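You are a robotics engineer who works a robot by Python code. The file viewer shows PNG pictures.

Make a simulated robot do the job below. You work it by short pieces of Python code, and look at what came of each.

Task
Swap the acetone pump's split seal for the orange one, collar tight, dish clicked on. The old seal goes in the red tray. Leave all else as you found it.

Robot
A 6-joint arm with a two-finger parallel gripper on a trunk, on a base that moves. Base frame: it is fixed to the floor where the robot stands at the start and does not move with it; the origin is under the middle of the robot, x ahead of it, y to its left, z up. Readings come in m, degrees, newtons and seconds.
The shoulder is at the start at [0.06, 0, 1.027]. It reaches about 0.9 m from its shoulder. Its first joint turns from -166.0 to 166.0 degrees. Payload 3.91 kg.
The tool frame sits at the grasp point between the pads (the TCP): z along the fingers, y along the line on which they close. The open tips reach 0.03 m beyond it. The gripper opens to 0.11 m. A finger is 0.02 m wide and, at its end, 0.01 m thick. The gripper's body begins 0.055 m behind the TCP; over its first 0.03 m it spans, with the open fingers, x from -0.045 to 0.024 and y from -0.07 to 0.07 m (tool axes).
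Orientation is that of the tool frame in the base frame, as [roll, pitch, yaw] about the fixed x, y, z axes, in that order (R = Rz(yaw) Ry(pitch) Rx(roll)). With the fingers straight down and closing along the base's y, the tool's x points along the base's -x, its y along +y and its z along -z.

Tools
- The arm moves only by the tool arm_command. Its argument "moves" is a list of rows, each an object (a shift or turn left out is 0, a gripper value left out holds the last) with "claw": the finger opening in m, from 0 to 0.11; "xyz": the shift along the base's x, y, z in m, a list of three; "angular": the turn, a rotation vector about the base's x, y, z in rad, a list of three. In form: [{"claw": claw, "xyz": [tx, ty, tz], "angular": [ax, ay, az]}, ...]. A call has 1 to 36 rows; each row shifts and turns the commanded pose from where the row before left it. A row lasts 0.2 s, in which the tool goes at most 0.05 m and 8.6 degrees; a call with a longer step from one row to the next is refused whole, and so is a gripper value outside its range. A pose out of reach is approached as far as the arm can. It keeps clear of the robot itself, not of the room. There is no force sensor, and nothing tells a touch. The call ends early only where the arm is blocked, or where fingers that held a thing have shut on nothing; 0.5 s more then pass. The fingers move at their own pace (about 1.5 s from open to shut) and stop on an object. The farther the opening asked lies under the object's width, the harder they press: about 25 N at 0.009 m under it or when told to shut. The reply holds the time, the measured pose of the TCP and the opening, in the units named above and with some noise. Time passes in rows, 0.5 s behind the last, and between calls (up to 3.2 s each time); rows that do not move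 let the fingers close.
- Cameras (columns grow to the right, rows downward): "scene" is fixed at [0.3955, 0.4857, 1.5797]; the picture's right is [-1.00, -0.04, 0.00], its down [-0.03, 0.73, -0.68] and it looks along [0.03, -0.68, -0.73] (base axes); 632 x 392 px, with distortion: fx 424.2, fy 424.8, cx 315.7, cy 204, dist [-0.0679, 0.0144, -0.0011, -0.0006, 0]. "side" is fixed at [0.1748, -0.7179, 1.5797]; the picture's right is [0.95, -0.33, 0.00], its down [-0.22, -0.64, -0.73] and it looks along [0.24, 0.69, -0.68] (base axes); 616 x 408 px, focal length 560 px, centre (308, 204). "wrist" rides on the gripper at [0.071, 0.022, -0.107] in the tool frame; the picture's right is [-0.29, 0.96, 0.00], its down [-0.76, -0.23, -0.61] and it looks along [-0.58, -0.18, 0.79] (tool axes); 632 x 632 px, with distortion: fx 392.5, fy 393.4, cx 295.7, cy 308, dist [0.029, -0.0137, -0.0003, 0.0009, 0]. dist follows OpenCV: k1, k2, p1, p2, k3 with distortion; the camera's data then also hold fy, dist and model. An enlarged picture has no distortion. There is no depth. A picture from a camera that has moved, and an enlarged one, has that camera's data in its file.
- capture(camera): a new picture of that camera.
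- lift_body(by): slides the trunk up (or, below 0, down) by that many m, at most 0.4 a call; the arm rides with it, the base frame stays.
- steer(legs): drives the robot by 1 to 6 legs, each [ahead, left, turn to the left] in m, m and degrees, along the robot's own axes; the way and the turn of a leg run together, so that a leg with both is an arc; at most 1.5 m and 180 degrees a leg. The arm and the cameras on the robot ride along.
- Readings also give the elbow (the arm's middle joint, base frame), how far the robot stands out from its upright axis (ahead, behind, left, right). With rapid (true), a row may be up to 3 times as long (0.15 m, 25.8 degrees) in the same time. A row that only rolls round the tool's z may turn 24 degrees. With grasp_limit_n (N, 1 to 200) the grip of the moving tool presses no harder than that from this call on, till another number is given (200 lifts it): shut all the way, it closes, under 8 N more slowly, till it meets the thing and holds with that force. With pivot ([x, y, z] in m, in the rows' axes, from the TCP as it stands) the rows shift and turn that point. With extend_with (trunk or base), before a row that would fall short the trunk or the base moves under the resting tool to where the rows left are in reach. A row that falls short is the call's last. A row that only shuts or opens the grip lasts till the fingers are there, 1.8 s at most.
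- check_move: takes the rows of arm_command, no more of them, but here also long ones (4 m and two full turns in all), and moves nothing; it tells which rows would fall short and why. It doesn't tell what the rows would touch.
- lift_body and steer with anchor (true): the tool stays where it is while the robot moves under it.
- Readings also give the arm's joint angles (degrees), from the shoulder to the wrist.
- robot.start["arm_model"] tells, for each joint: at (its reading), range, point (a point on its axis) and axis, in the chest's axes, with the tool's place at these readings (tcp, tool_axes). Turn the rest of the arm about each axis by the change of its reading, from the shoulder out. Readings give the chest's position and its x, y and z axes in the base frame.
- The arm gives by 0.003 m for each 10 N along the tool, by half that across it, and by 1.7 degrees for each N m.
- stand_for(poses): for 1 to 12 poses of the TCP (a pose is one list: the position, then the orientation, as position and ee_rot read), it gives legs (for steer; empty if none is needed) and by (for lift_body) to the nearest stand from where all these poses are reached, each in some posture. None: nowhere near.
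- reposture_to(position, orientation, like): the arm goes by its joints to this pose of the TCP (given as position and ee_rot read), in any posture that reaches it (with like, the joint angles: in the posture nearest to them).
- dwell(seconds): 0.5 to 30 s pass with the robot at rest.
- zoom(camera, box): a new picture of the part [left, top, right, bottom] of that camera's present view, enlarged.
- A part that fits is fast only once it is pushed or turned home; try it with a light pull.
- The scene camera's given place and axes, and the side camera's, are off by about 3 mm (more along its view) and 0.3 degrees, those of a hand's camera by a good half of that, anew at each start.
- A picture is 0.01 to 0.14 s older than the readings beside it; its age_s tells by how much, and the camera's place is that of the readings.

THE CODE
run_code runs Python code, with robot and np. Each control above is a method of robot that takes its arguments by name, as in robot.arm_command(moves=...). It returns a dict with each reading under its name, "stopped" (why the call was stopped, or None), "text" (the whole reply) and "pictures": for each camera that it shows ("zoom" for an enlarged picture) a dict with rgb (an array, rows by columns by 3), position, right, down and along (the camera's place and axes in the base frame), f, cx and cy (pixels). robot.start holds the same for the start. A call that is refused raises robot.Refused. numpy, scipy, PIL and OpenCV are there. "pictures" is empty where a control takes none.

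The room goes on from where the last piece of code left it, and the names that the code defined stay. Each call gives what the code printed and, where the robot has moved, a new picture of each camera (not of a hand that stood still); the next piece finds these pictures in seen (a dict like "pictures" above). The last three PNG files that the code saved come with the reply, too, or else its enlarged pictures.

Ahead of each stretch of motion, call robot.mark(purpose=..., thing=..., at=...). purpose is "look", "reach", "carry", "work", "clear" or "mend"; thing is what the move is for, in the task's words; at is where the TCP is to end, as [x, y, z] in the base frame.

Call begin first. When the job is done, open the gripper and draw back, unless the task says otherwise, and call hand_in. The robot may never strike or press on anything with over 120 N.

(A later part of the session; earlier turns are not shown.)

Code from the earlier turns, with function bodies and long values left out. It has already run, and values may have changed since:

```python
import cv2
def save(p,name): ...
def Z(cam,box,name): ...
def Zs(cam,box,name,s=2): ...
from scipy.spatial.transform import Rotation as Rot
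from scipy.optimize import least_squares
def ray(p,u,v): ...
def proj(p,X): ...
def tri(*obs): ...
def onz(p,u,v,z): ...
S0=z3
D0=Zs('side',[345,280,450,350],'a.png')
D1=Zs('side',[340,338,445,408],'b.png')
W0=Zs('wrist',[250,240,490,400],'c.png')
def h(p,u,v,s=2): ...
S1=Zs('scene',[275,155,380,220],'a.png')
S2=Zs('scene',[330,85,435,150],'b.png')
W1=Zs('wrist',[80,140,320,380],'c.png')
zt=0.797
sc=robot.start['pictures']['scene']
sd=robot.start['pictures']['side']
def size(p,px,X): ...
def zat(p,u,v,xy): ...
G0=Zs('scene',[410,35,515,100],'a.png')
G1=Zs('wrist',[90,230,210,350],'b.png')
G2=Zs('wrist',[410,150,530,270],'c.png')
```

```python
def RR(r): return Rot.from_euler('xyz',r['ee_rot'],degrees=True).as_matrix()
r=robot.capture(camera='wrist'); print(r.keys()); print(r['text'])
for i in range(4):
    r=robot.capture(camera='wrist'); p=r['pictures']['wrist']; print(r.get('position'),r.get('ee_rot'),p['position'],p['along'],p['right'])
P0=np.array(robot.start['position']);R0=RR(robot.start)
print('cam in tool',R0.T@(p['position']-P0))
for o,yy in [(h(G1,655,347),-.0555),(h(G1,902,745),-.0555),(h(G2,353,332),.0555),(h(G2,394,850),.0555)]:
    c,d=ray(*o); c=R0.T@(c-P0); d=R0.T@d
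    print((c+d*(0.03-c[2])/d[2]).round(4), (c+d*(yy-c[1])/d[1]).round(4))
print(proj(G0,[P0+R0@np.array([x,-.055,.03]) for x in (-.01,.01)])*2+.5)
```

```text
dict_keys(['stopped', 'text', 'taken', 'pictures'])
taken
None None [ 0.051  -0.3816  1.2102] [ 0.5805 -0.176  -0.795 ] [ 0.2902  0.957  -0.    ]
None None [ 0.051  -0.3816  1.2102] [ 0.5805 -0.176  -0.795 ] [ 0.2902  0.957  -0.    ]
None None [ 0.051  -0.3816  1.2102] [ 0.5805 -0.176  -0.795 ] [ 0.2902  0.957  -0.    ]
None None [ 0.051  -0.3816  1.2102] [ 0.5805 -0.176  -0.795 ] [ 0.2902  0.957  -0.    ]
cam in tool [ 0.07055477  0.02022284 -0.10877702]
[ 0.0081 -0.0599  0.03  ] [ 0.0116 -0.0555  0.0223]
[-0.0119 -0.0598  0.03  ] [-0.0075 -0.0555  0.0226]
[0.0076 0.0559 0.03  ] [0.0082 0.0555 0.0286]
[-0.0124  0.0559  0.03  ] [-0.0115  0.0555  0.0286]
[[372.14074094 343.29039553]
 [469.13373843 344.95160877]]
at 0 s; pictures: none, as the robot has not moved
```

```python
cur=dict(p=np.array([0.1218,-0.4025,1.1022]),yaw=0.0,claw=0.11)
log=[]
def send(rows,**kw):
    r=robot.arm_command(moves=rows,**kw)
    for w in rows:
        cur['p']=cur['p']+np.array(w.get('xyz',[0,0,0])); cur['yaw']+=np.degrees(w.get('angular',[0,0,0])[2]); cur['claw']=w.get('claw',cur['claw'])
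    log.append((dict(cur),r))
    print('cmd',cur['p'].round(4),round(cur['yaw'],1),'| read',r['position'],r['ee_rot'],'w',r['grip_width'],'j',r['joint angles'] if 'joint angles' in r else r.get('joint_angles'),'stopped',r['stopped'])
    return r
def plan(wps,yaw=None,claw=None,v=0.04,w=8.0,blend=0.025,span=(0,1),cspan=(0,1),nmin=2):
    pts=[cur['p'].copy()]+[np.array(q,float) for q in wps]
    path=[pts[0]]
    for i in range(1,len(pts)-1):
        a,b,c=pts[i-1:i+2]; la,lc=np.linalg.norm(a-b),np.linalg.norm(c-b); d=min(blend,la/2,lc/2)
        s,e=b+(a-b)/la*d,b+(c-b)/lc*d
        path+=[(1-t)**2*s+2*t*(1-t)*b+t*t*e for t in np.linspace(0,1,12)]
    path=np.array(path+[pts[-1]]); L=np.r_[0,np.cumsum(np.linalg.norm(np.diff(path,axis=0),axis=1)+1e-9)]
    u=np.linspace(0,1,400); P=np.c_[[np.interp(u*L[-1],L,path[:,k]) for k in range(3)]].T
    dy=0 if yaw is None else yaw-cur['yaw']
    Y=dy*np.clip((u-span[0])/(span[1]-span[0]),0,1)
    C=cur['claw']+((claw if claw is not None else cur['claw'])-cur['claw'])*np.clip((u-cspan[0])/(cspan[1]-cspan[0]),0,1)
    T=np.r_[0,np.cumsum(np.maximum(np.linalg.norm(np.diff(P,axis=0),axis=1)/v,np.abs(np.diff(Y))/w)+1e-9)]
    n=nmin
    while True:
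        sp=np.minimum(1,np.minimum((np.arange(n)+1)/2.5,(n-np.arange(n))/3.2))
        if sp.sum()>=T[-1]: break
        n+=1
    t=np.r_[0,np.cumsum(sp)]/sp.sum()*T[-1]
    Pk=np.c_[[np.interp(t,T,P[:,k]) for k in range(3)]].T; Yk=np.interp(t,T,Y); Ck=np.interp(t,T,C)
    rows=[]
    for i in range(n):
        row=dict(xyz=(Pk[i+1]-Pk[i]).tolist(),angular=[0,0,float(np.radians(Yk[i+1]-Yk[i]))])
        if claw is not None and abs(Ck[i+1]-cur['claw'])>1e-6: row['claw']=float(claw)
        rows.append(row)
    return rows
def go(wps,kw={},**a):
    rows=plan(wps,**a)
    while rows:
        r=send(rows[:36],**kw); rows=rows[36:]
        if r['stopped']: print(r['text']); break
    return r
tgt=[0.443,-0.311,1.015]
rows=plan([[0.443,-0.311,1.06],tgt],yaw=-105,claw=0.075,span=(0,0.9),blend=0.04)
print(len(rows),robot.check_move(moves=rows)['text'])
robot.mark(purpose='reach',thing='dish',at=[0.443,-0.311,0.976])
r=send(rows); print(r['text'],r.keys())
```

```text
16 every row is in reach
cmd [ 0.443 -0.311  1.015] -105.0 | read [0.4421, -0.3111, 1.0153] [-179.8, 0.0, 75.2] w 0.075 j [39.0, 34.1, 0.0, 72.4, 0.0, 73.6, 65.9] stopped None
clock: 4.2
position: [0.4421, -0.3111, 1.0153]
ee_rot: [-179.8, 0.0, 75.2]
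grip_width: 0.075
joint angles: [39.0, 34.1, 0.0, 72.4, 0.0, 73.6, 65.9]
elbow: [0.1997, -0.1122, 1.3439]
joints allow a turn about the tool's z of: [100.0, -230.0]
trunk travel left (down, up): [-0.467, 0.123]
robot x, y, heading: [-0.0015, -0.0043, -0.1]
stands out: [0.507, 0.296, 0.296, 0.364]
chest position: [0.0009, -0.0008, 1.0264]
chest axes: [[1.0, 0.0, -0.0006], [0.0, 1.0, 0.0003], [0.0006, -0.0003, 1.0]] dict_keys(['stopped', 'text', 'clock', 'position', 'ee_rot', 'grip_width', 'joint angles', 'elbow', "joints allow a turn about the tool's z of", 'trunk travel left (down, up)', 'robot x, y, heading', 'stands out', 'chest position', 'chest axes', 'pictures'])
at 4 s; pictures: scene, wrist, side
```

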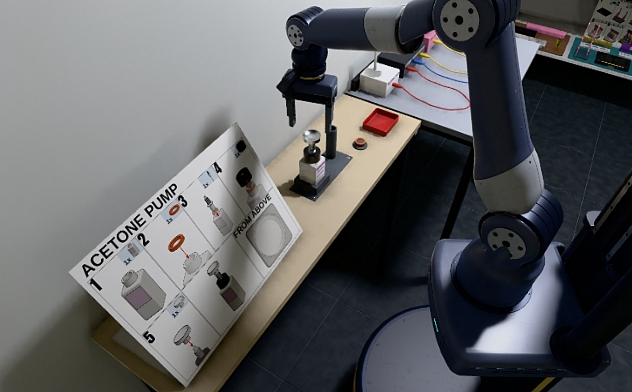

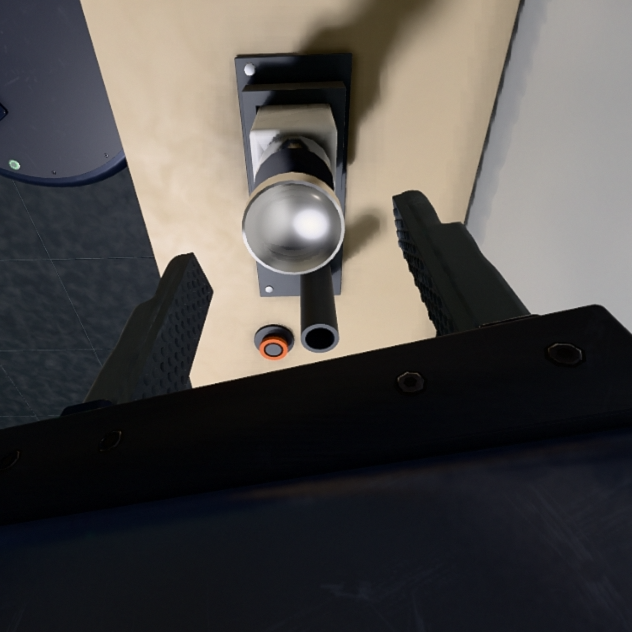

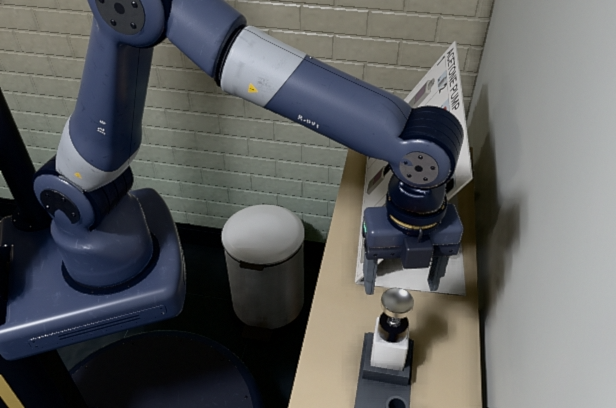

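```python
A_w=Zs('wrist',[220,140,370,290],'a.png')
A_s=Zs('scene',[260,100,365,165],'b.png')
A_d=Zs('side',[350,265,455,335],'c.png')
A_r=r
print({k:v for k,v in A_w.items() if k!='rgb'})
print('cam in tool',RR(r).T@(A_w['position']-r['position']), RR(r).T@A_w['along'], RR(r).T@A_w['right'])
print(R0.T@W0['along'],R0.T@W0['right'])
```

```text
{'position': array([ 0.4839, -0.2467,  1.1222]), 'right': array([ 0.8501, -0.5266, -0.0029]), 'down': array([-0.4166, -0.6759,  0.6079]), 'along': array([-0.3221, -0.5156, -0.794 ]), 'f': 1655.6, 'cx': 319.1, 'cy': 705.2, 'age_s': 0.136}
cam in tool [ 0.07294106  0.02358921 -0.10698299] [-0.58077322 -0.17693331  0.79462245] [-2.91974758e-01  9.56418595e-01 -4.38526593e-04]
[-0.58157859 -0.1770129   0.79398616] [-2.91869393e-01  9.56492048e-01 -5.09408706e-04]
at 4 s; pictures: a.png, b.png, c.png
```

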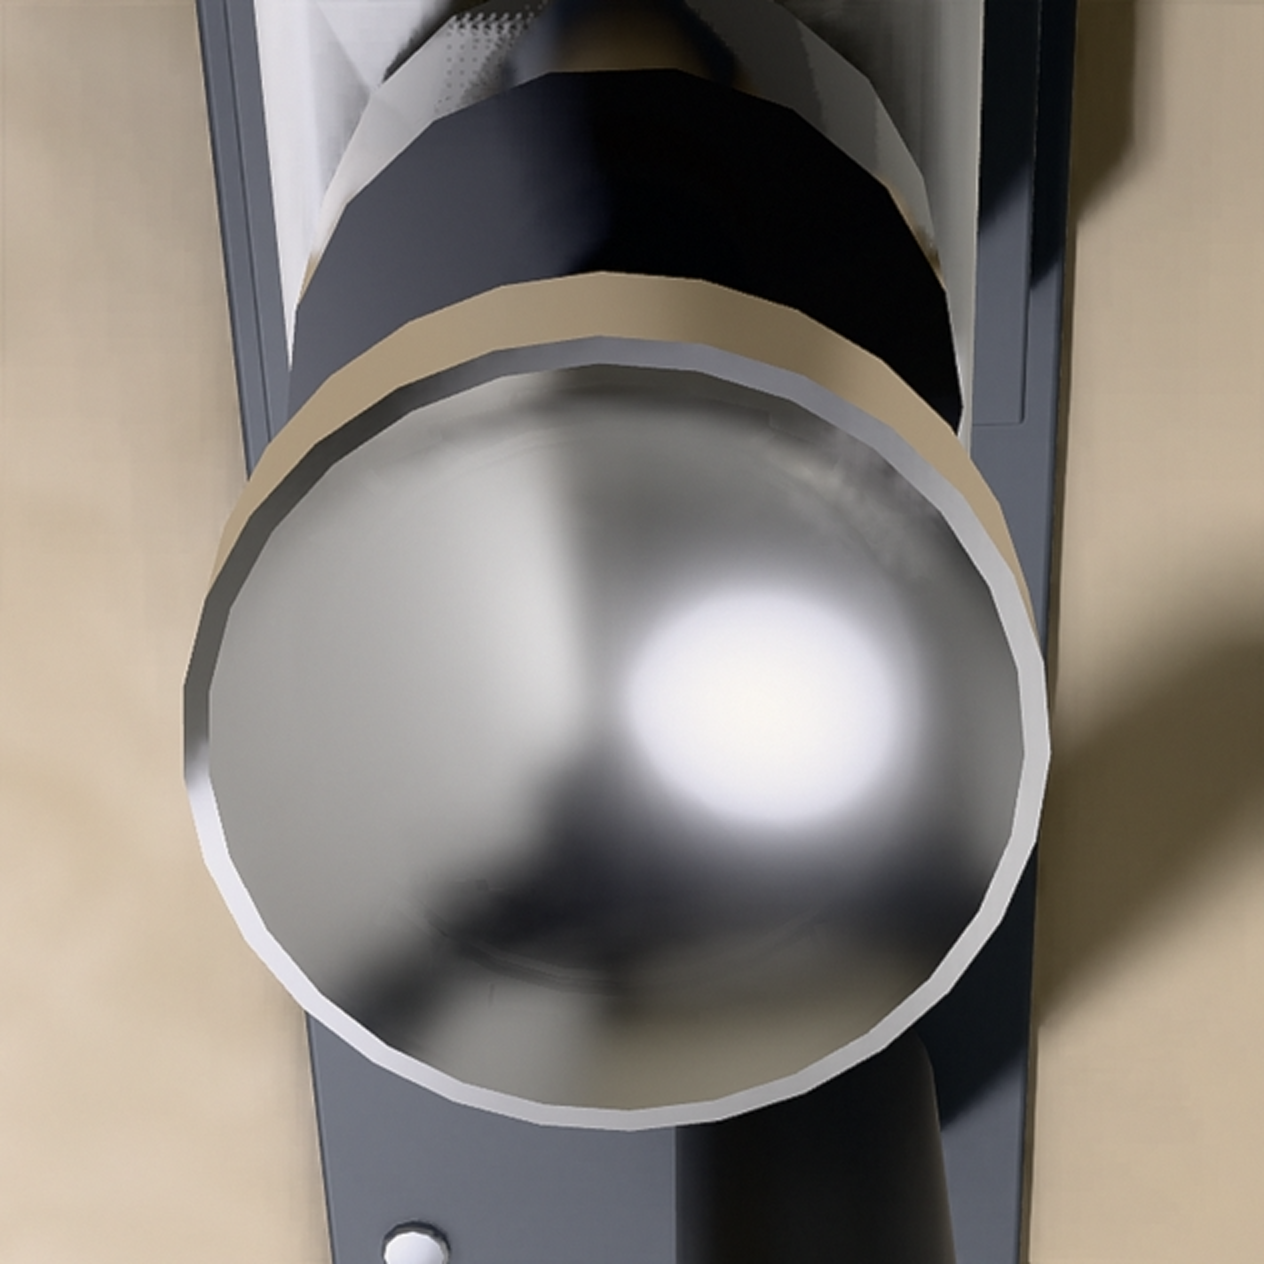

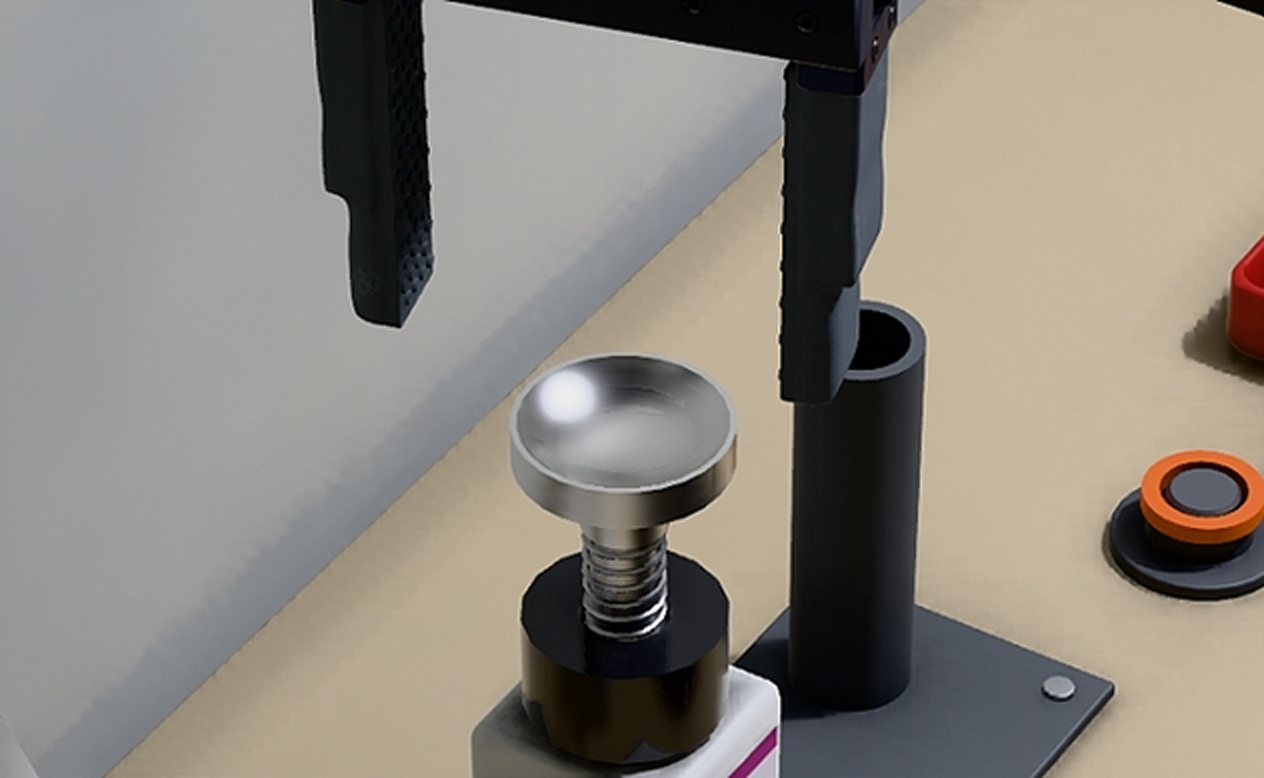

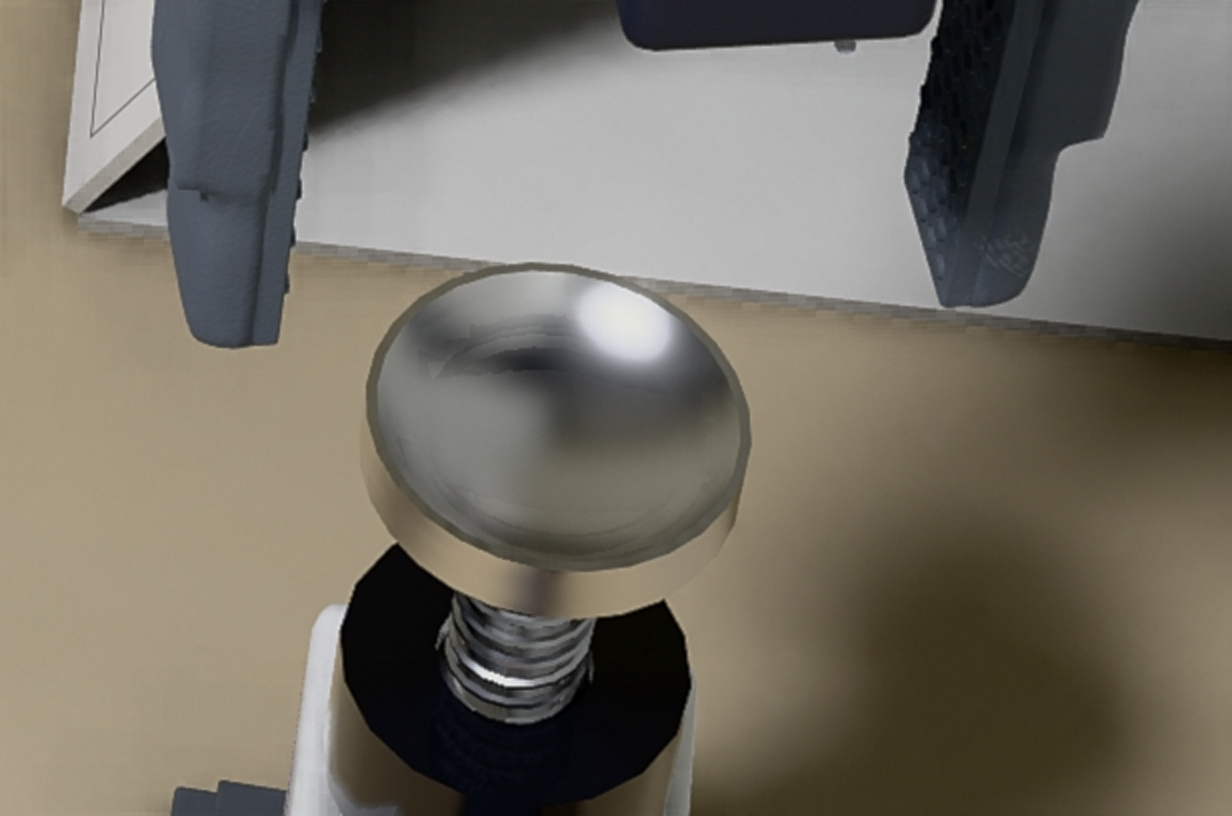

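```python
A_w2=Zs('wrist',[170,220,350,400],'a.png')
A_w3=Zs('wrist',[220,20,370,170],'b.png')
A_w4=Zs('wrist',[350,160,470,280],'c.png')
```

```text
at 4 s; pictures: a.png, b.png, c.png
```

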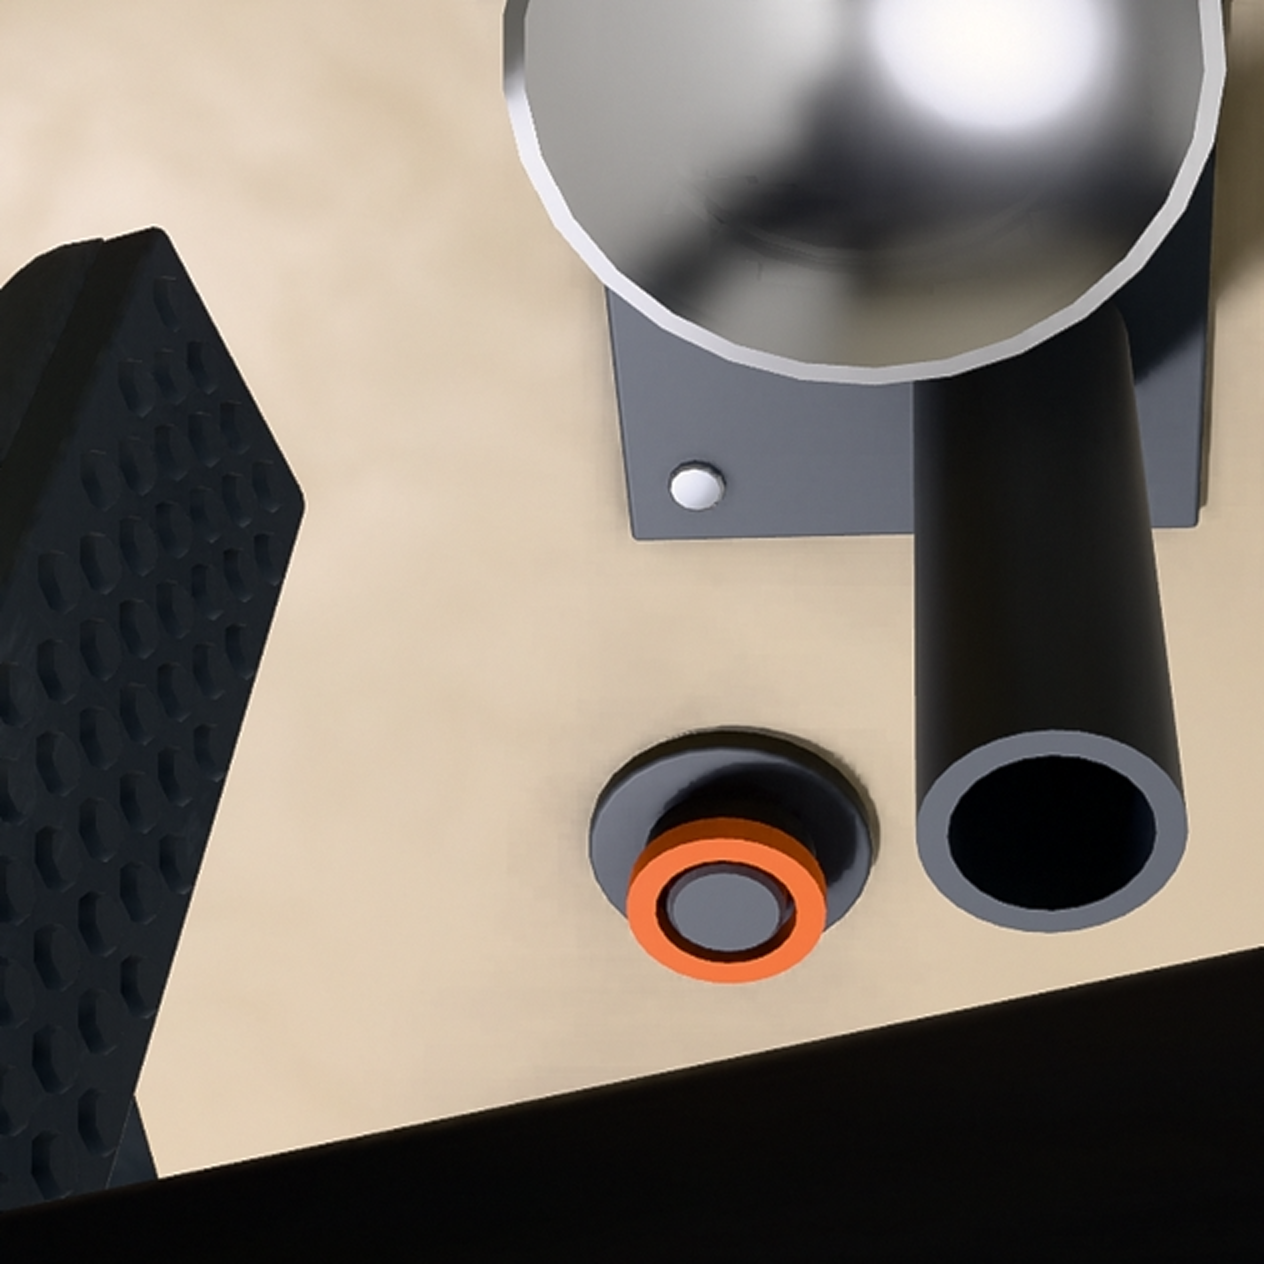

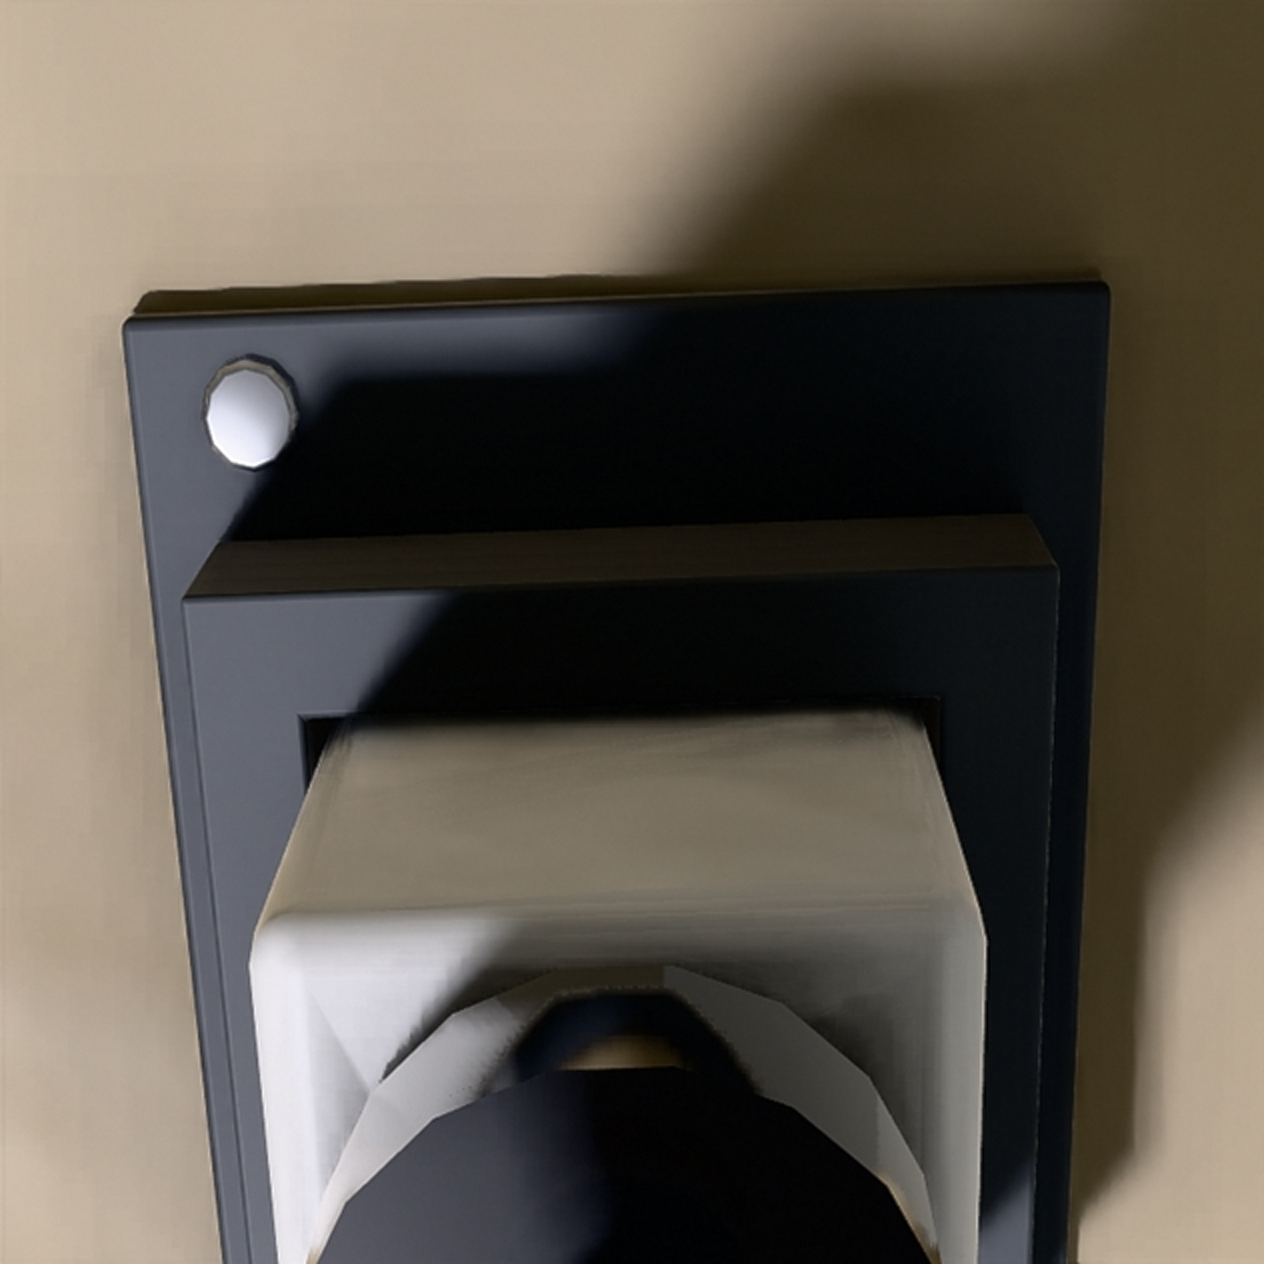

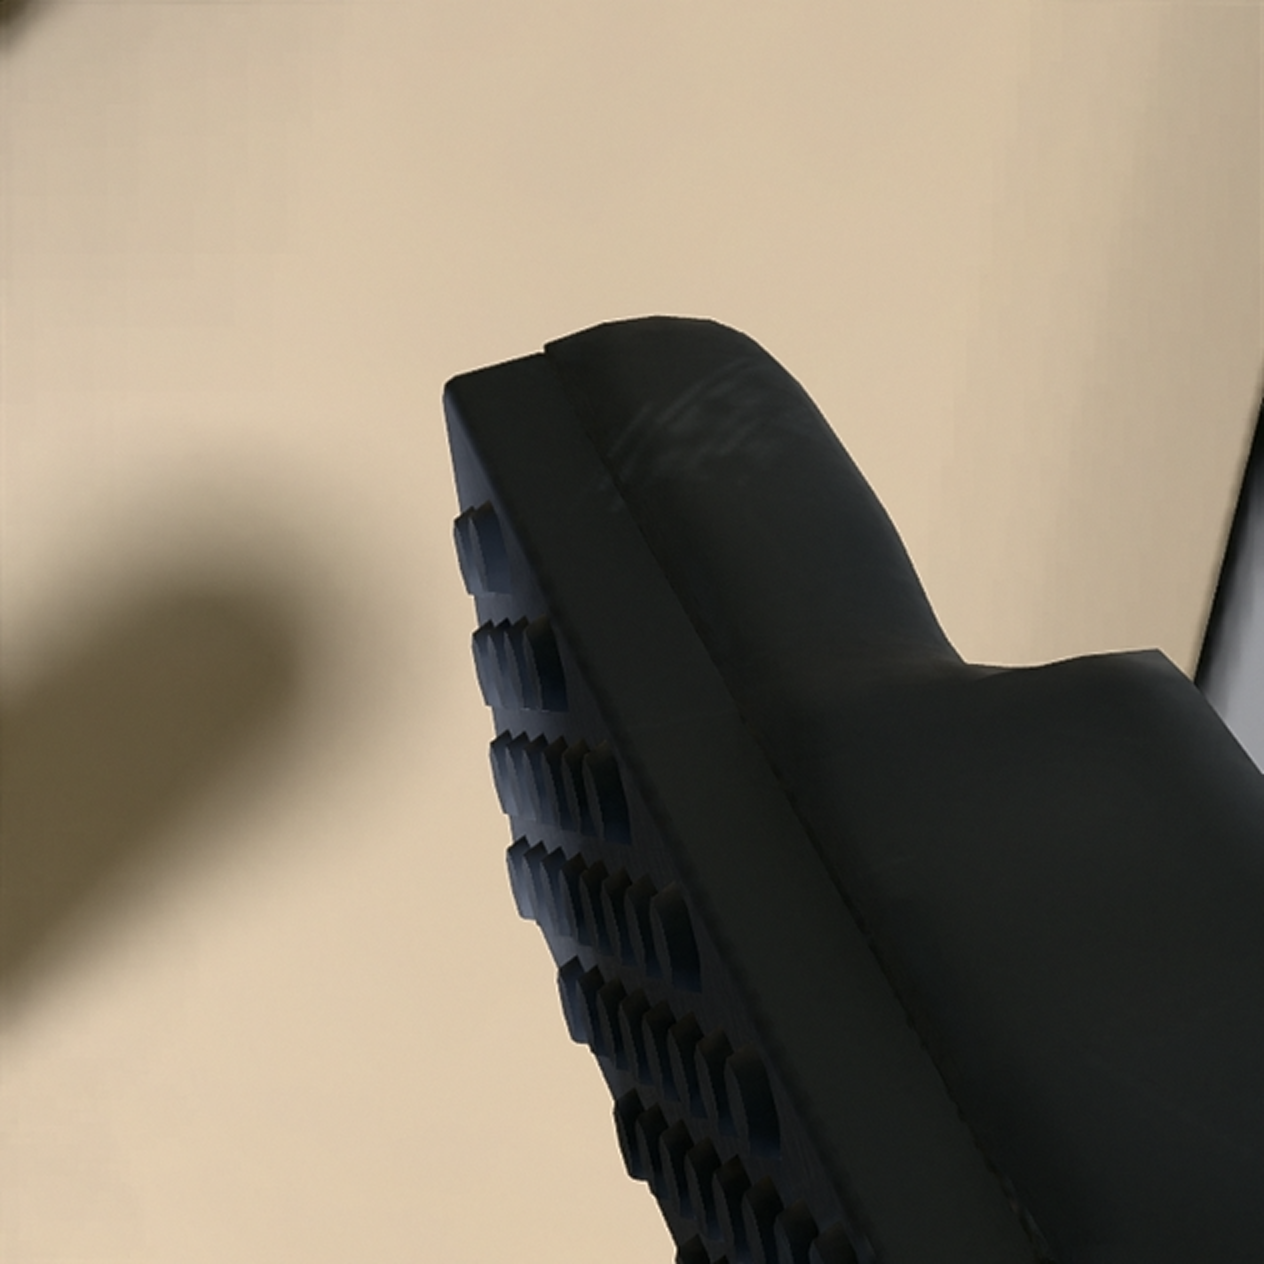

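```python
Cn=np.array([0.0712,0.0218,-0.1072])
al=np.array([-0.5812,-0.1770,0.7943]); al/=np.linalg.norm(al); ri=np.array([-0.2919,0.9565,0]); ri-=al*(ri@al); ri/=np.linalg.norm(ri)
Mn=np.c_[ri,np.cross(al,ri),al]
def Rcmd(yaw): return Rot.from_euler('z',yaw,degrees=True).as_matrix()@np.diag([-1.,1,-1])
def camM(p): return np.c_[p['right'],p['down'],p['along']]
stops={}; OB=[]; CI=[]; PT={}; RAD={}
def addstop(name,r,pw,cmd=None):
    Rp=Rot.from_matrix(camM(pw)@Mn.T); Rm=Rot.concatenate([Rp,Rot.from_matrix(RR(r))]).mean().as_matrix()
    pp=pw['position']-Rm@Cn
    stops[name]=dict(p=0.7*np.array(r['position'])+0.3*pp,R=Rm,w=r['grip_width'],pp=pp,pr=np.array(r['position']),cmd=cur['p'].copy() if cmd is None else cmd)
def nrm(p,u,v,s=2):
    _,u,v=h(p,u,v,s); return np.array([(u-p['cx'])/p['f'],(v-p['cy'])/p['f']])
def ob(view,name,p,u,v,sig=2.0): OB.append((view,name,nrm(p,u,v),sig/2/p['f']+1e-4))
def circ(view,name,rn,p,uvs,sig=2.0): CI.append((view,name,rn,np.array([nrm(p,*q) for q in uvs]),sig/2/p['f']+1e-4))
addstop('0',robot.start,W0,np.array([0.1218,-0.4025,1.1022])); addstop('A',A_r,A_w)
PT.update(dish=[.443,-.311,.959],collar=[.443,-.311,.911],tube=[.396,-.42,.897],seal=[.31,-.479,.813],s1=[.345,-.418,.803],s2=[.43,-.26,.803],
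 p1=[.33,-.42,.8],p2=[.4,-.46,.8],p3=[.43,-.25,.8],p4=[.5,-.29,.8],k1=[.395,-.323,.829],k2=[.456,-.358,.829],k3=[.43,-.26,.829],k4=[.49,-.3,.829],tc=[.112,-.613,.795])
RAD.update(dish=.0225,collar=.0213,tube=.0144,tubei=.011,seal=.015)
circ('A','dish','dish',A_w,[(602,336),(704,342),(803,377),(888,428),(962,492),(1013,571),(1042,660),(1050,752),(1034,843),(1000,926),(947,997),(881,1051),(803,1094),(719,1120),(630,1131),(541,1124),(455,1101),(375,1063),(303,1008),(246,942),(204,864),(184,777),(184,686),(207,594),(254,510),(319,441),(404,384),(500,349)],4)
ob('scene','dish',S0,383.5,182.5); ob('side','dish',D0,616,240.5)
ob('scene','collar',S0,385,370,4); ob('side','collar',D0,574,487,4)
circ('A','collar','collar',A_w,[(298,305),(345,205),(433,122),(548,72),(675,68),(793,108),(886,186),(946,291),(962,408)],4)
ob('scene','tube',S0,620.5,99.5); ob('side','tube',D1,668,790,4); ob('A','tube',A_w2,1052,833)
ob('scene','seal',S0,965,249.5); ob('0','seal',W0,156,488); ob('A','seal',A_w2,726,912)
ob('scene','s1',S0,819,446); ob('0','s1',W0,446,516); ob('A','s1',A_w2,697,488)
ob('scene','s2',S1,458,508); ob('0','s2',W0,1151,651); ob('A','s2',A_w3,249,417)
ob('scene','p1',S0,876,445,3); ob('0','p1',W0,417,469,3); ob('A','p1',A_w2,632,541,3)
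ob('0','p2',W0,333,718,3); ob('A','p2',A_w2,1199,527,3)
ob('scene','p3',S1,482,551,3); ob('0','p3',W0,1191,619,3); ob('A','p3',A_w3,122,324,4); ob('side','p3',D0,232,613,3)
ob('scene','p4',S1,170,410,3); ob('A','p4',A_w3,1111,288,4); ob('side','p4',D0,808,703,3)
ob('scene','k1',S0,601,638,3); ob('0','k1',W0,893,651,3); ob('side','k1',D1,279,366,3)
ob('side','k2',D1,809,458,3); ob('A','k2',A_w,1024,423,3)
ob('scene','k3',S1,497,403,3); ob('A','k3',A_w3,183,598,3); ob('side','k3',D0,277,605,3)
ob('scene','k4',S1,231,287,3); ob('A','k4',A_w3,1059,566,3); ob('side','k4',D0,782,685,3)
ob('scene','tc',S2,1089,428,3); ob('0','tc',W1,95,121,3)
def pad(view,stop,sx,sy,p,u,v,sig=3): ob(view,('pad',stop,sx,sy),p,u,v,sig)
pad('0','0',1,-1,G1,655,347,5);pad('0','0',-1,-1,G1,902,745,5);pad('0','0',1,1,G2,353,332,5);pad('0','0',-1,1,G2,394,850,10)
pad('A','A',1,-1,A_w2,162,225,4);pad('A','A',-1,-1,A_w2,307,499,4);pad('A','A',1,1,A_w4,441,381,5)
pad('scene','0',1,-1,G0,486,368);pad('scene','0',-1,-1,G0,389,367)
pad('scene','A',1,1,A_s,401,327);pad('scene','A',-1,1,A_s,434,270);pad('scene','A',1,-1,A_s,781,400)
pad('side','A',-1,-1,A_d,278,344);pad('side','A',-1,1,A_d,941,307);pad('side','A',1,1,A_d,905,183,5)
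FIX={'scene':(S0['position'],Rot.from_matrix(camM(S0)).as_matrix()),'side':(D0['position'],Rot.from_matrix(camM(D0)).as_matrix())}
rv=lambda v: cv2.Rodrigues(np.array(v,float))[0]
def unpack(x):
    S={};i=0;cams={}
    for c in FIX: cams[c]=(FIX[c][0]+FIX[c][1]@x[i:i+3],FIX[c][1]@rv(x[i+3:i+6]),1+x[i+6]);i+=7
    C=Cn+x[i:i+3];M=Mn@rv(x[i+3:i+6]);fs=1+x[i+6];i+=7
    S['pad']=x[i:i+3]+[.01,.001,.03];i+=3
    tools={}
    for s in stops:
        p=stops[s]['p']+x[i:i+3];R=rv(x[i+3:i+6])@stops[s]['R'];i+=6;tools[s]=(p,R);cams[s]=(p+R@C,R@M,fs)
    S['np']=i
    S['pt']={k:np.array(PT[k])+x[i+3*j:i+3*j+3] for j,k in enumerate(PT)};i+=3*len(PT)
    S['rad']={k:RAD[k]+x[i+j] for j,k in enumerate(RAD)}
    S.update(cams=cams,tools=tools,C=C,M=M,fs=fs);return S
d2r=np.pi/180
LEVEL=[('p1','p2'),('p1','p3'),('p1','p4'),('k1','k2'),('k1','k3'),('k1','k4'),('s1','s2')]
def res(x):
    S=unpack(x)
    sg=([.003,.003,.006]+[.3*d2r]*3+[.003])*2+[.002,.002,.0025]+[.2*d2r]*3+[.003]+[.0003,.001,.0006]+([.0006]*3+[.08*d2r]*3)*len(stops)
    out=[x[:S['np']]/sg, x[S['np']:]/0.05]
    for view,name,xy,sig in OB:
        if isinstance(name,tuple):
            _,s,sx,sy=name;p,R=S['tools'][s];X=p+R@np.array([sx*S['pad'][0],sy*(stops[s]['w']/2+S['pad'][1]),S['pad'][2]])
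        else: X=S['pt'][name]
        c,M,fs=S['cams'][view];q=M.T@(X-c);out.append((fs*q[:2]/q[2]-xy)/sig)
    for view,name,rn,xy,sig in CI:
        c,M,fs=S['cams'][view];X=S['pt'][name];d=np.c_[xy/fs,np.ones(len(xy))]@M.T;t=(X[2]-c[2])/d[:,2]
        out.append((np.linalg.norm(c+d*t[:,None]-X,axis=1)-S['rad'][rn])/(t*sig))
    out.append([(S['pt'][a][2]-S['pt'][b][2])/.0002 for a,b in LEVEL])
    return np.concatenate(out)
def BA(show=None):
    global SOL
    n=24+6*len(stops)+3*len(PT)+len(RAD)
    o=least_squares(res,np.zeros(n),x_scale=1e-3,loss='soft_l1',f_scale=2);SOL=unpack(o.x)
    sd=np.sqrt(np.diag(np.linalg.inv(o.jac.T@o.jac)))
    print('cost',round(o.cost,1),len(o.fun)-n,'max',np.abs(o.fun).max().round(1),np.abs(o.fun).argmax()-n,'C',SOL['C'].round(4),'rot',(o.x[17:20]/d2r).round(2),'fs',o.x[[6,13,20]].round(4),'pad',SOL['pad'].round(4))
    for j,k in enumerate(PT):
        if show is None or k in show: print(k,SOL['pt'][k].round(4),(sd[SOL['np']+3*j:SOL['np']+3*j+3]*1e3).round(1))
    print({k:round(v,4) for k,v in SOL['rad'].items()})
    for s in stops: print(s,SOL['tools'][s][0].round(4),'minus cmd',((SOL['tools'][s][0]-stops[s]['cmd'])*1e3).round(1),'zaxis',SOL['tools'][s][1][:,2].round(4))
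    return o
o=BA(); print(o.x[:14].round(4))
```

```text
cost 9.2 156 max 1.2 -70 C [ 0.0704  0.022  -0.1041] rot [-0.12 -0.11 -0.18] fs [ 0.0002 -0.0001  0.0013] pad [0.0097 0.0009 0.0299]
dish [ 0.4393 -0.3138  0.9618] [0.6 0.6 0.9]
collar [ 0.4393 -0.3137  0.913 ] [0.6 0.6 1.1]
tube [ 0.3929 -0.4247  0.8999] [0.6 0.7 1.1]
seal [ 0.3089 -0.4805  0.8162] [0.6 0.8 1.3]
s1 [ 0.3438 -0.4198  0.8051] [0.6 0.7 1.2]
s2 [ 0.4346 -0.2612  0.8051] [0.6 0.7 1.2]
p1 [ 0.3301 -0.4236  0.8031] [0.7 0.7 1.3]
p2 [ 0.3995 -0.4631  0.8031] [0.8 0.8 1.3]
p3 [ 0.4292 -0.2506  0.803 ] [0.7 0.7 1.3]
p4 [ 0.4985 -0.2903  0.8031] [0.8 0.7 1.3]
k1 [ 0.3936 -0.326   0.8296] [0.7 0.7 1.2]
k2 [ 0.4519 -0.3596  0.8296] [0.7 0.7 1.2]
k3 [ 0.4268 -0.2674  0.8296] [0.6 0.7 1.2]
k4 [ 0.4855 -0.301   0.8296] [0.7 0.7 1.2]
tc [ 0.1147 -0.6108  0.7989] [0.9 1.8 2.3]
{'dish': np.float64(0.0226), 'collar': np.float64(0.0215), 'tube': np.float64(0.0144), 'tubei': np.float64(0.011), 'seal': np.float64(0.015)}
0 [ 0.1216 -0.4024  1.1019] minus cmd [-0.2  0.1 -0.3] zaxis [-1.2e-03 -3.0e-04 -1.0e+00]
A [ 0.4428 -0.3104  1.0151] minus cmd [-0.2  0.6  0.1] zaxis [-0.0032  0.0013 -1.    ]
[-0.001  -0.0024  0.0003  0.0032 -0.0019 -0.0021  0.0002 -0.0021  0.002
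 -0.0013 -0.0028 -0.0031 -0.0016 -0.0001]
at 4 s; pictures: none, as the robot has not moved
```

```python
B=np.array([0.4395,-0.3141])
def grip(w,**kw): return send([dict(claw=w)],**kw)
robot.mark(purpose='reach',thing='dish',at=[*B,0.976])
r=go([[*B,0.976]],v=0.02)
r=grip(0.0)
B_r=r; B_w=Zs('wrist',[200,180,400,380],'a.png'); addstop('B',r,B_w)
B_s=Zs('scene',[260,110,365,175],'b.png'); B_d=Zs('side',[345,275,450,345],'c.png')
```

```text
cmd [ 0.4395 -0.3141  0.976 ] -105.0 | read [0.4404, -0.3125, 0.9774] [-179.8, 0.0, 75.2] w 0.075 j [39.4, 36.6, 0.0, 75.6, 0.0, 67.9, 65.4] stopped None
cmd [ 0.4395 -0.3141  0.976 ] -105.0 | read [0.4403, -0.3126, 0.9773] [-179.7, 0.0, 75.0] w 0.0432 j [39.4, 36.7, 0.0, 75.5, -0.1, 68.0, 65.4] stopped None
at 7 s; pictures: scene, wrist, side, a.png, b.png, c.png
```

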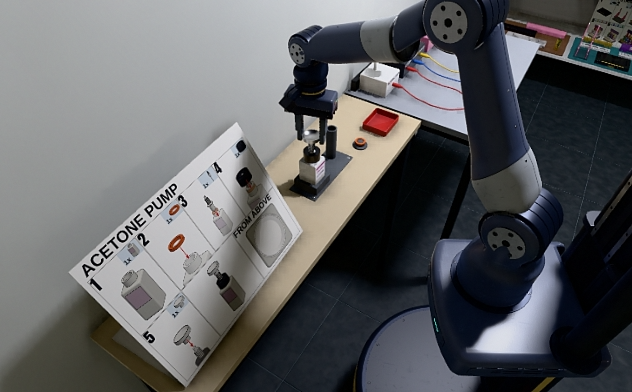

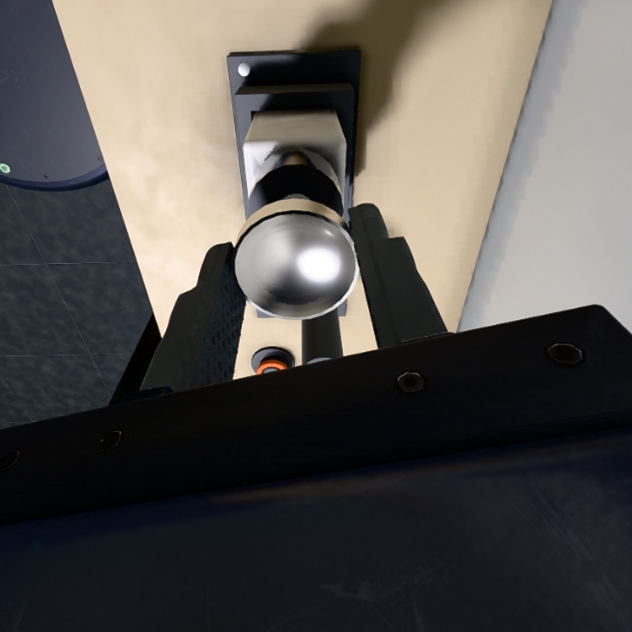

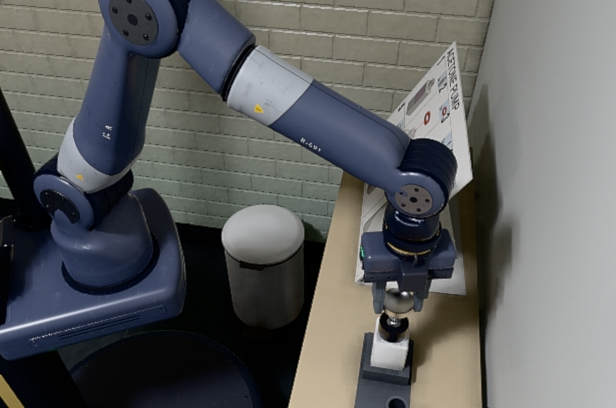

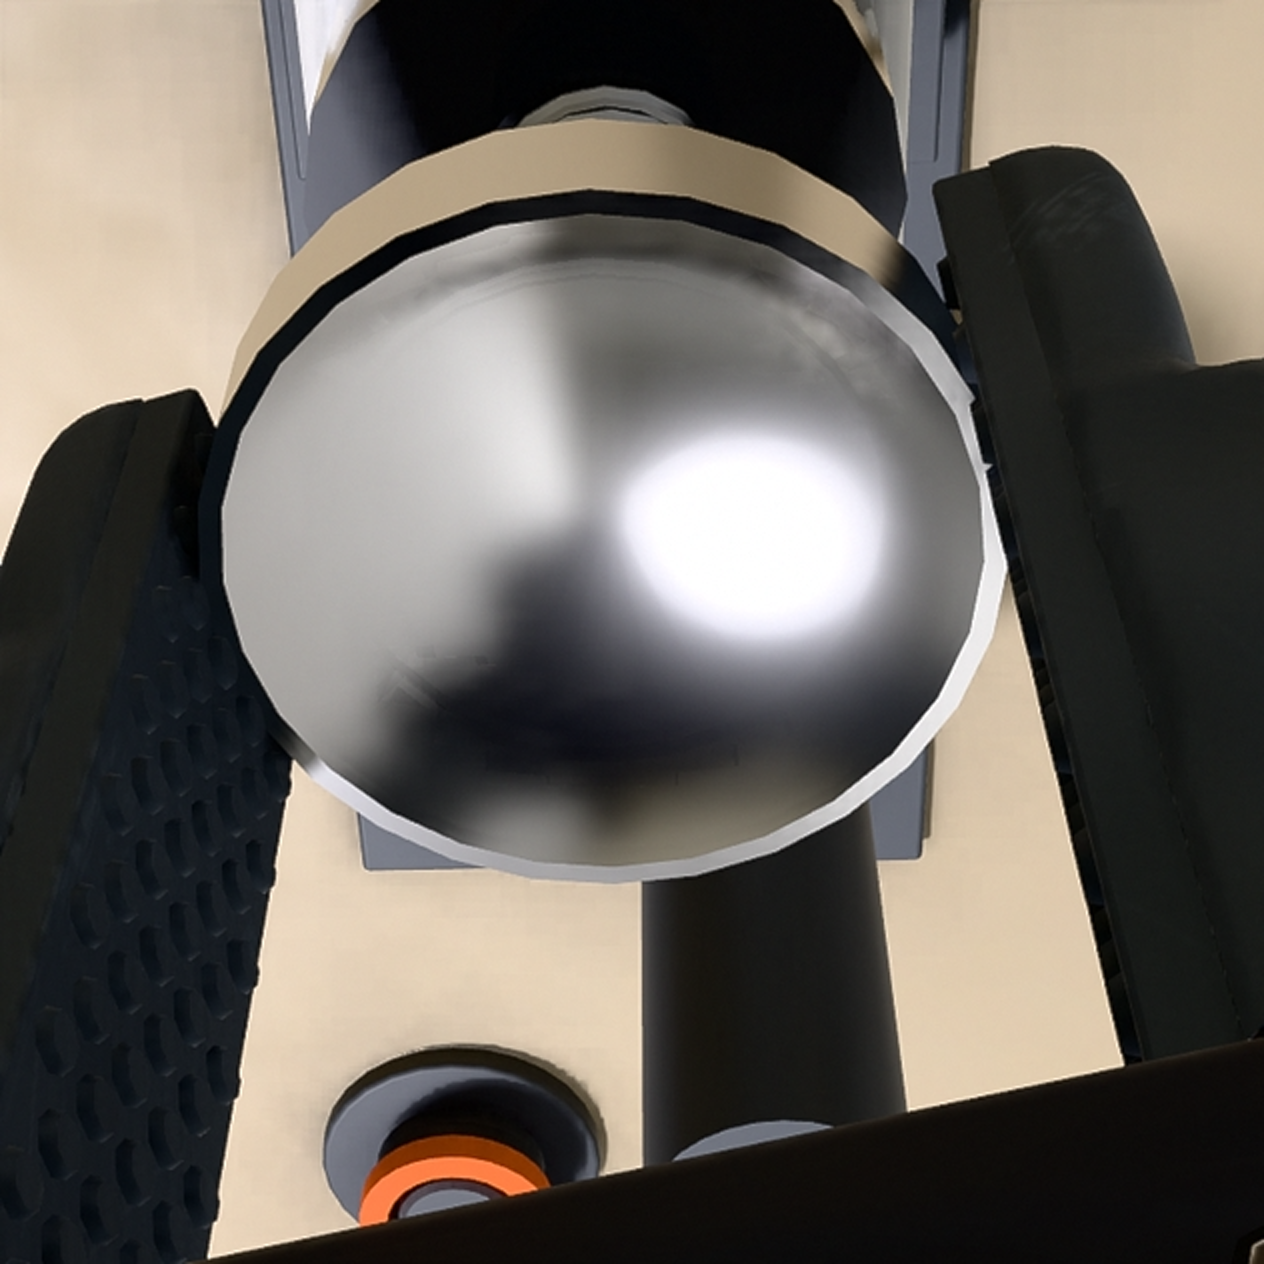

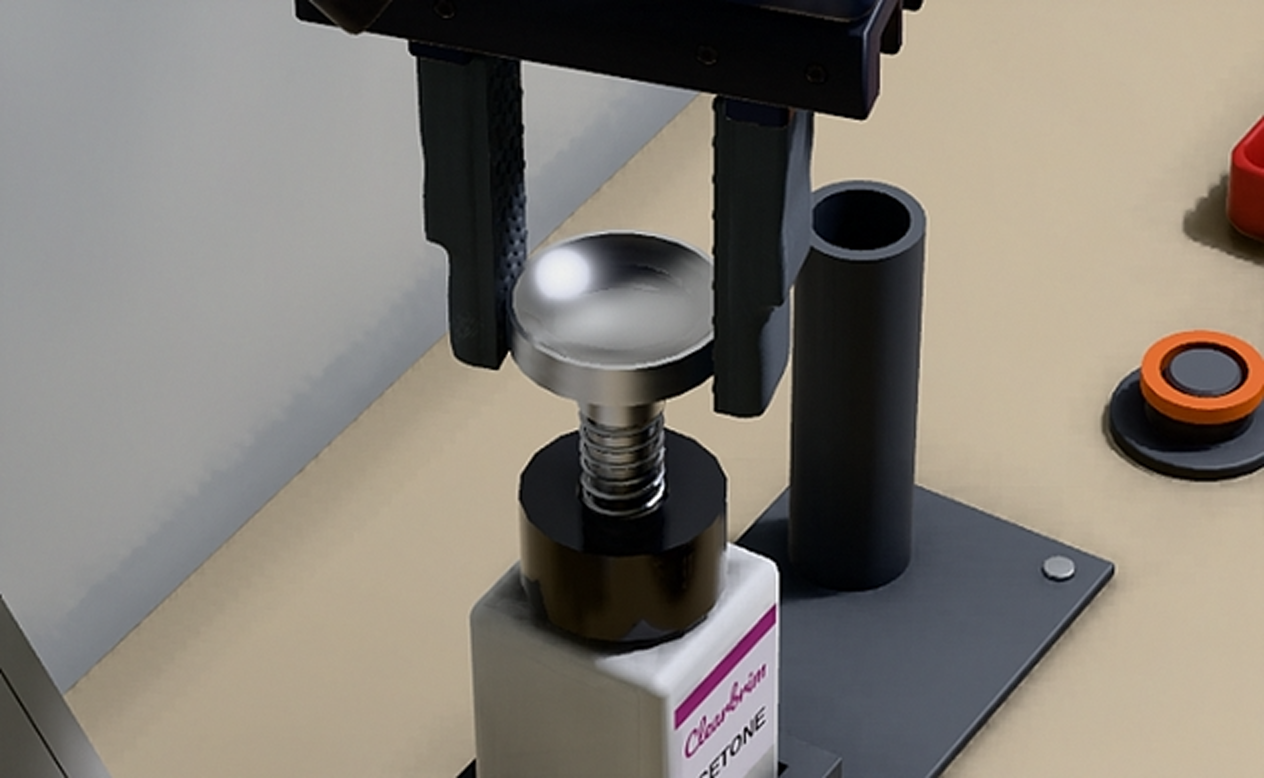

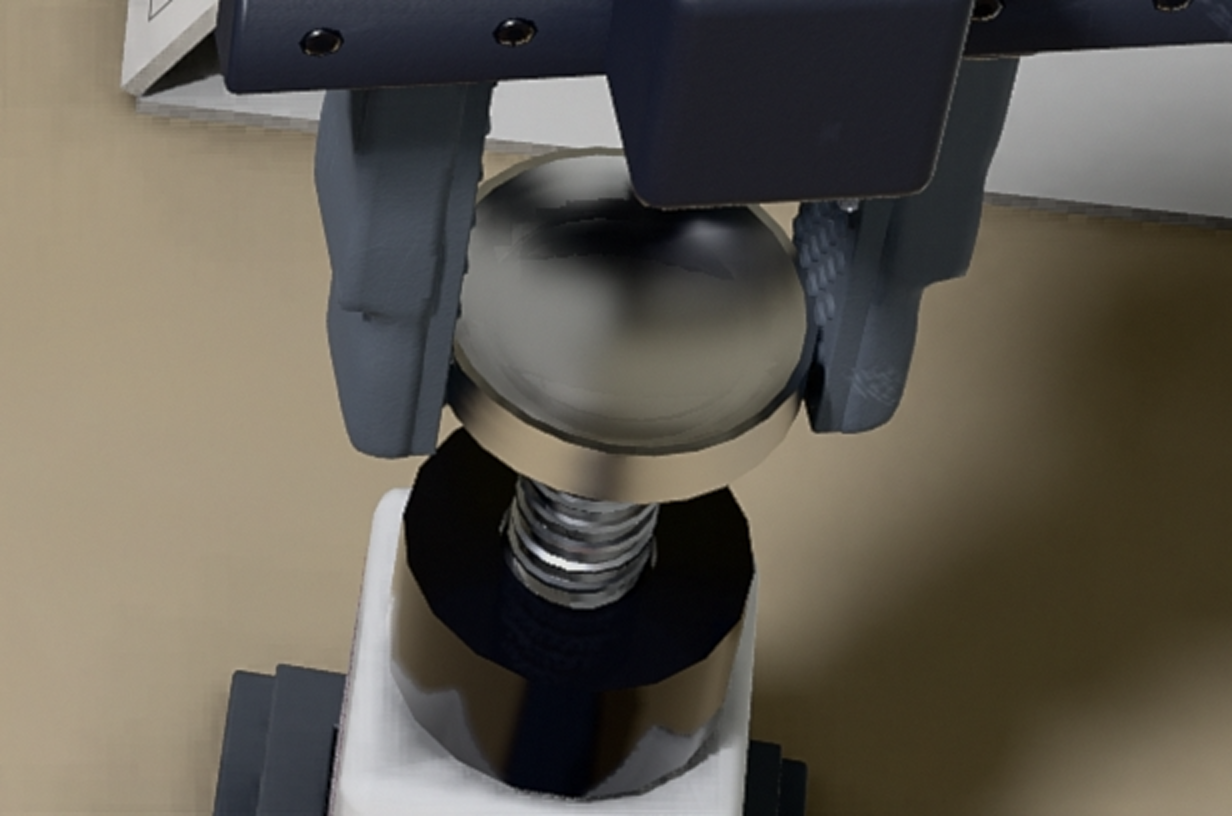

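```python
B_w2=robot.zoom(camera='wrist',box=[220,20,370,170])['pictures']['zoom']
robot.mark(purpose='work',thing='dish',at=[*B,0.992])
r=go([[*B,0.992]],v=0.005)
C_s=Zs('scene',[260,120,365,185],'b.png'); C_d=Zs('side',[345,275,450,345],'c.png')
```

```text
cmd [ 0.4395 -0.3141  0.992 ] -105.0 | read [0.4395, -0.3127, 0.9919] [-179.8, 0.0, 75.2] w 0.0432 j [39.5, 35.5, 0.0, 74.4, 0.0, 70.2, 65.3] stopped None
at 8 s; pictures: scene, wrist, side, b.png, c.png
```

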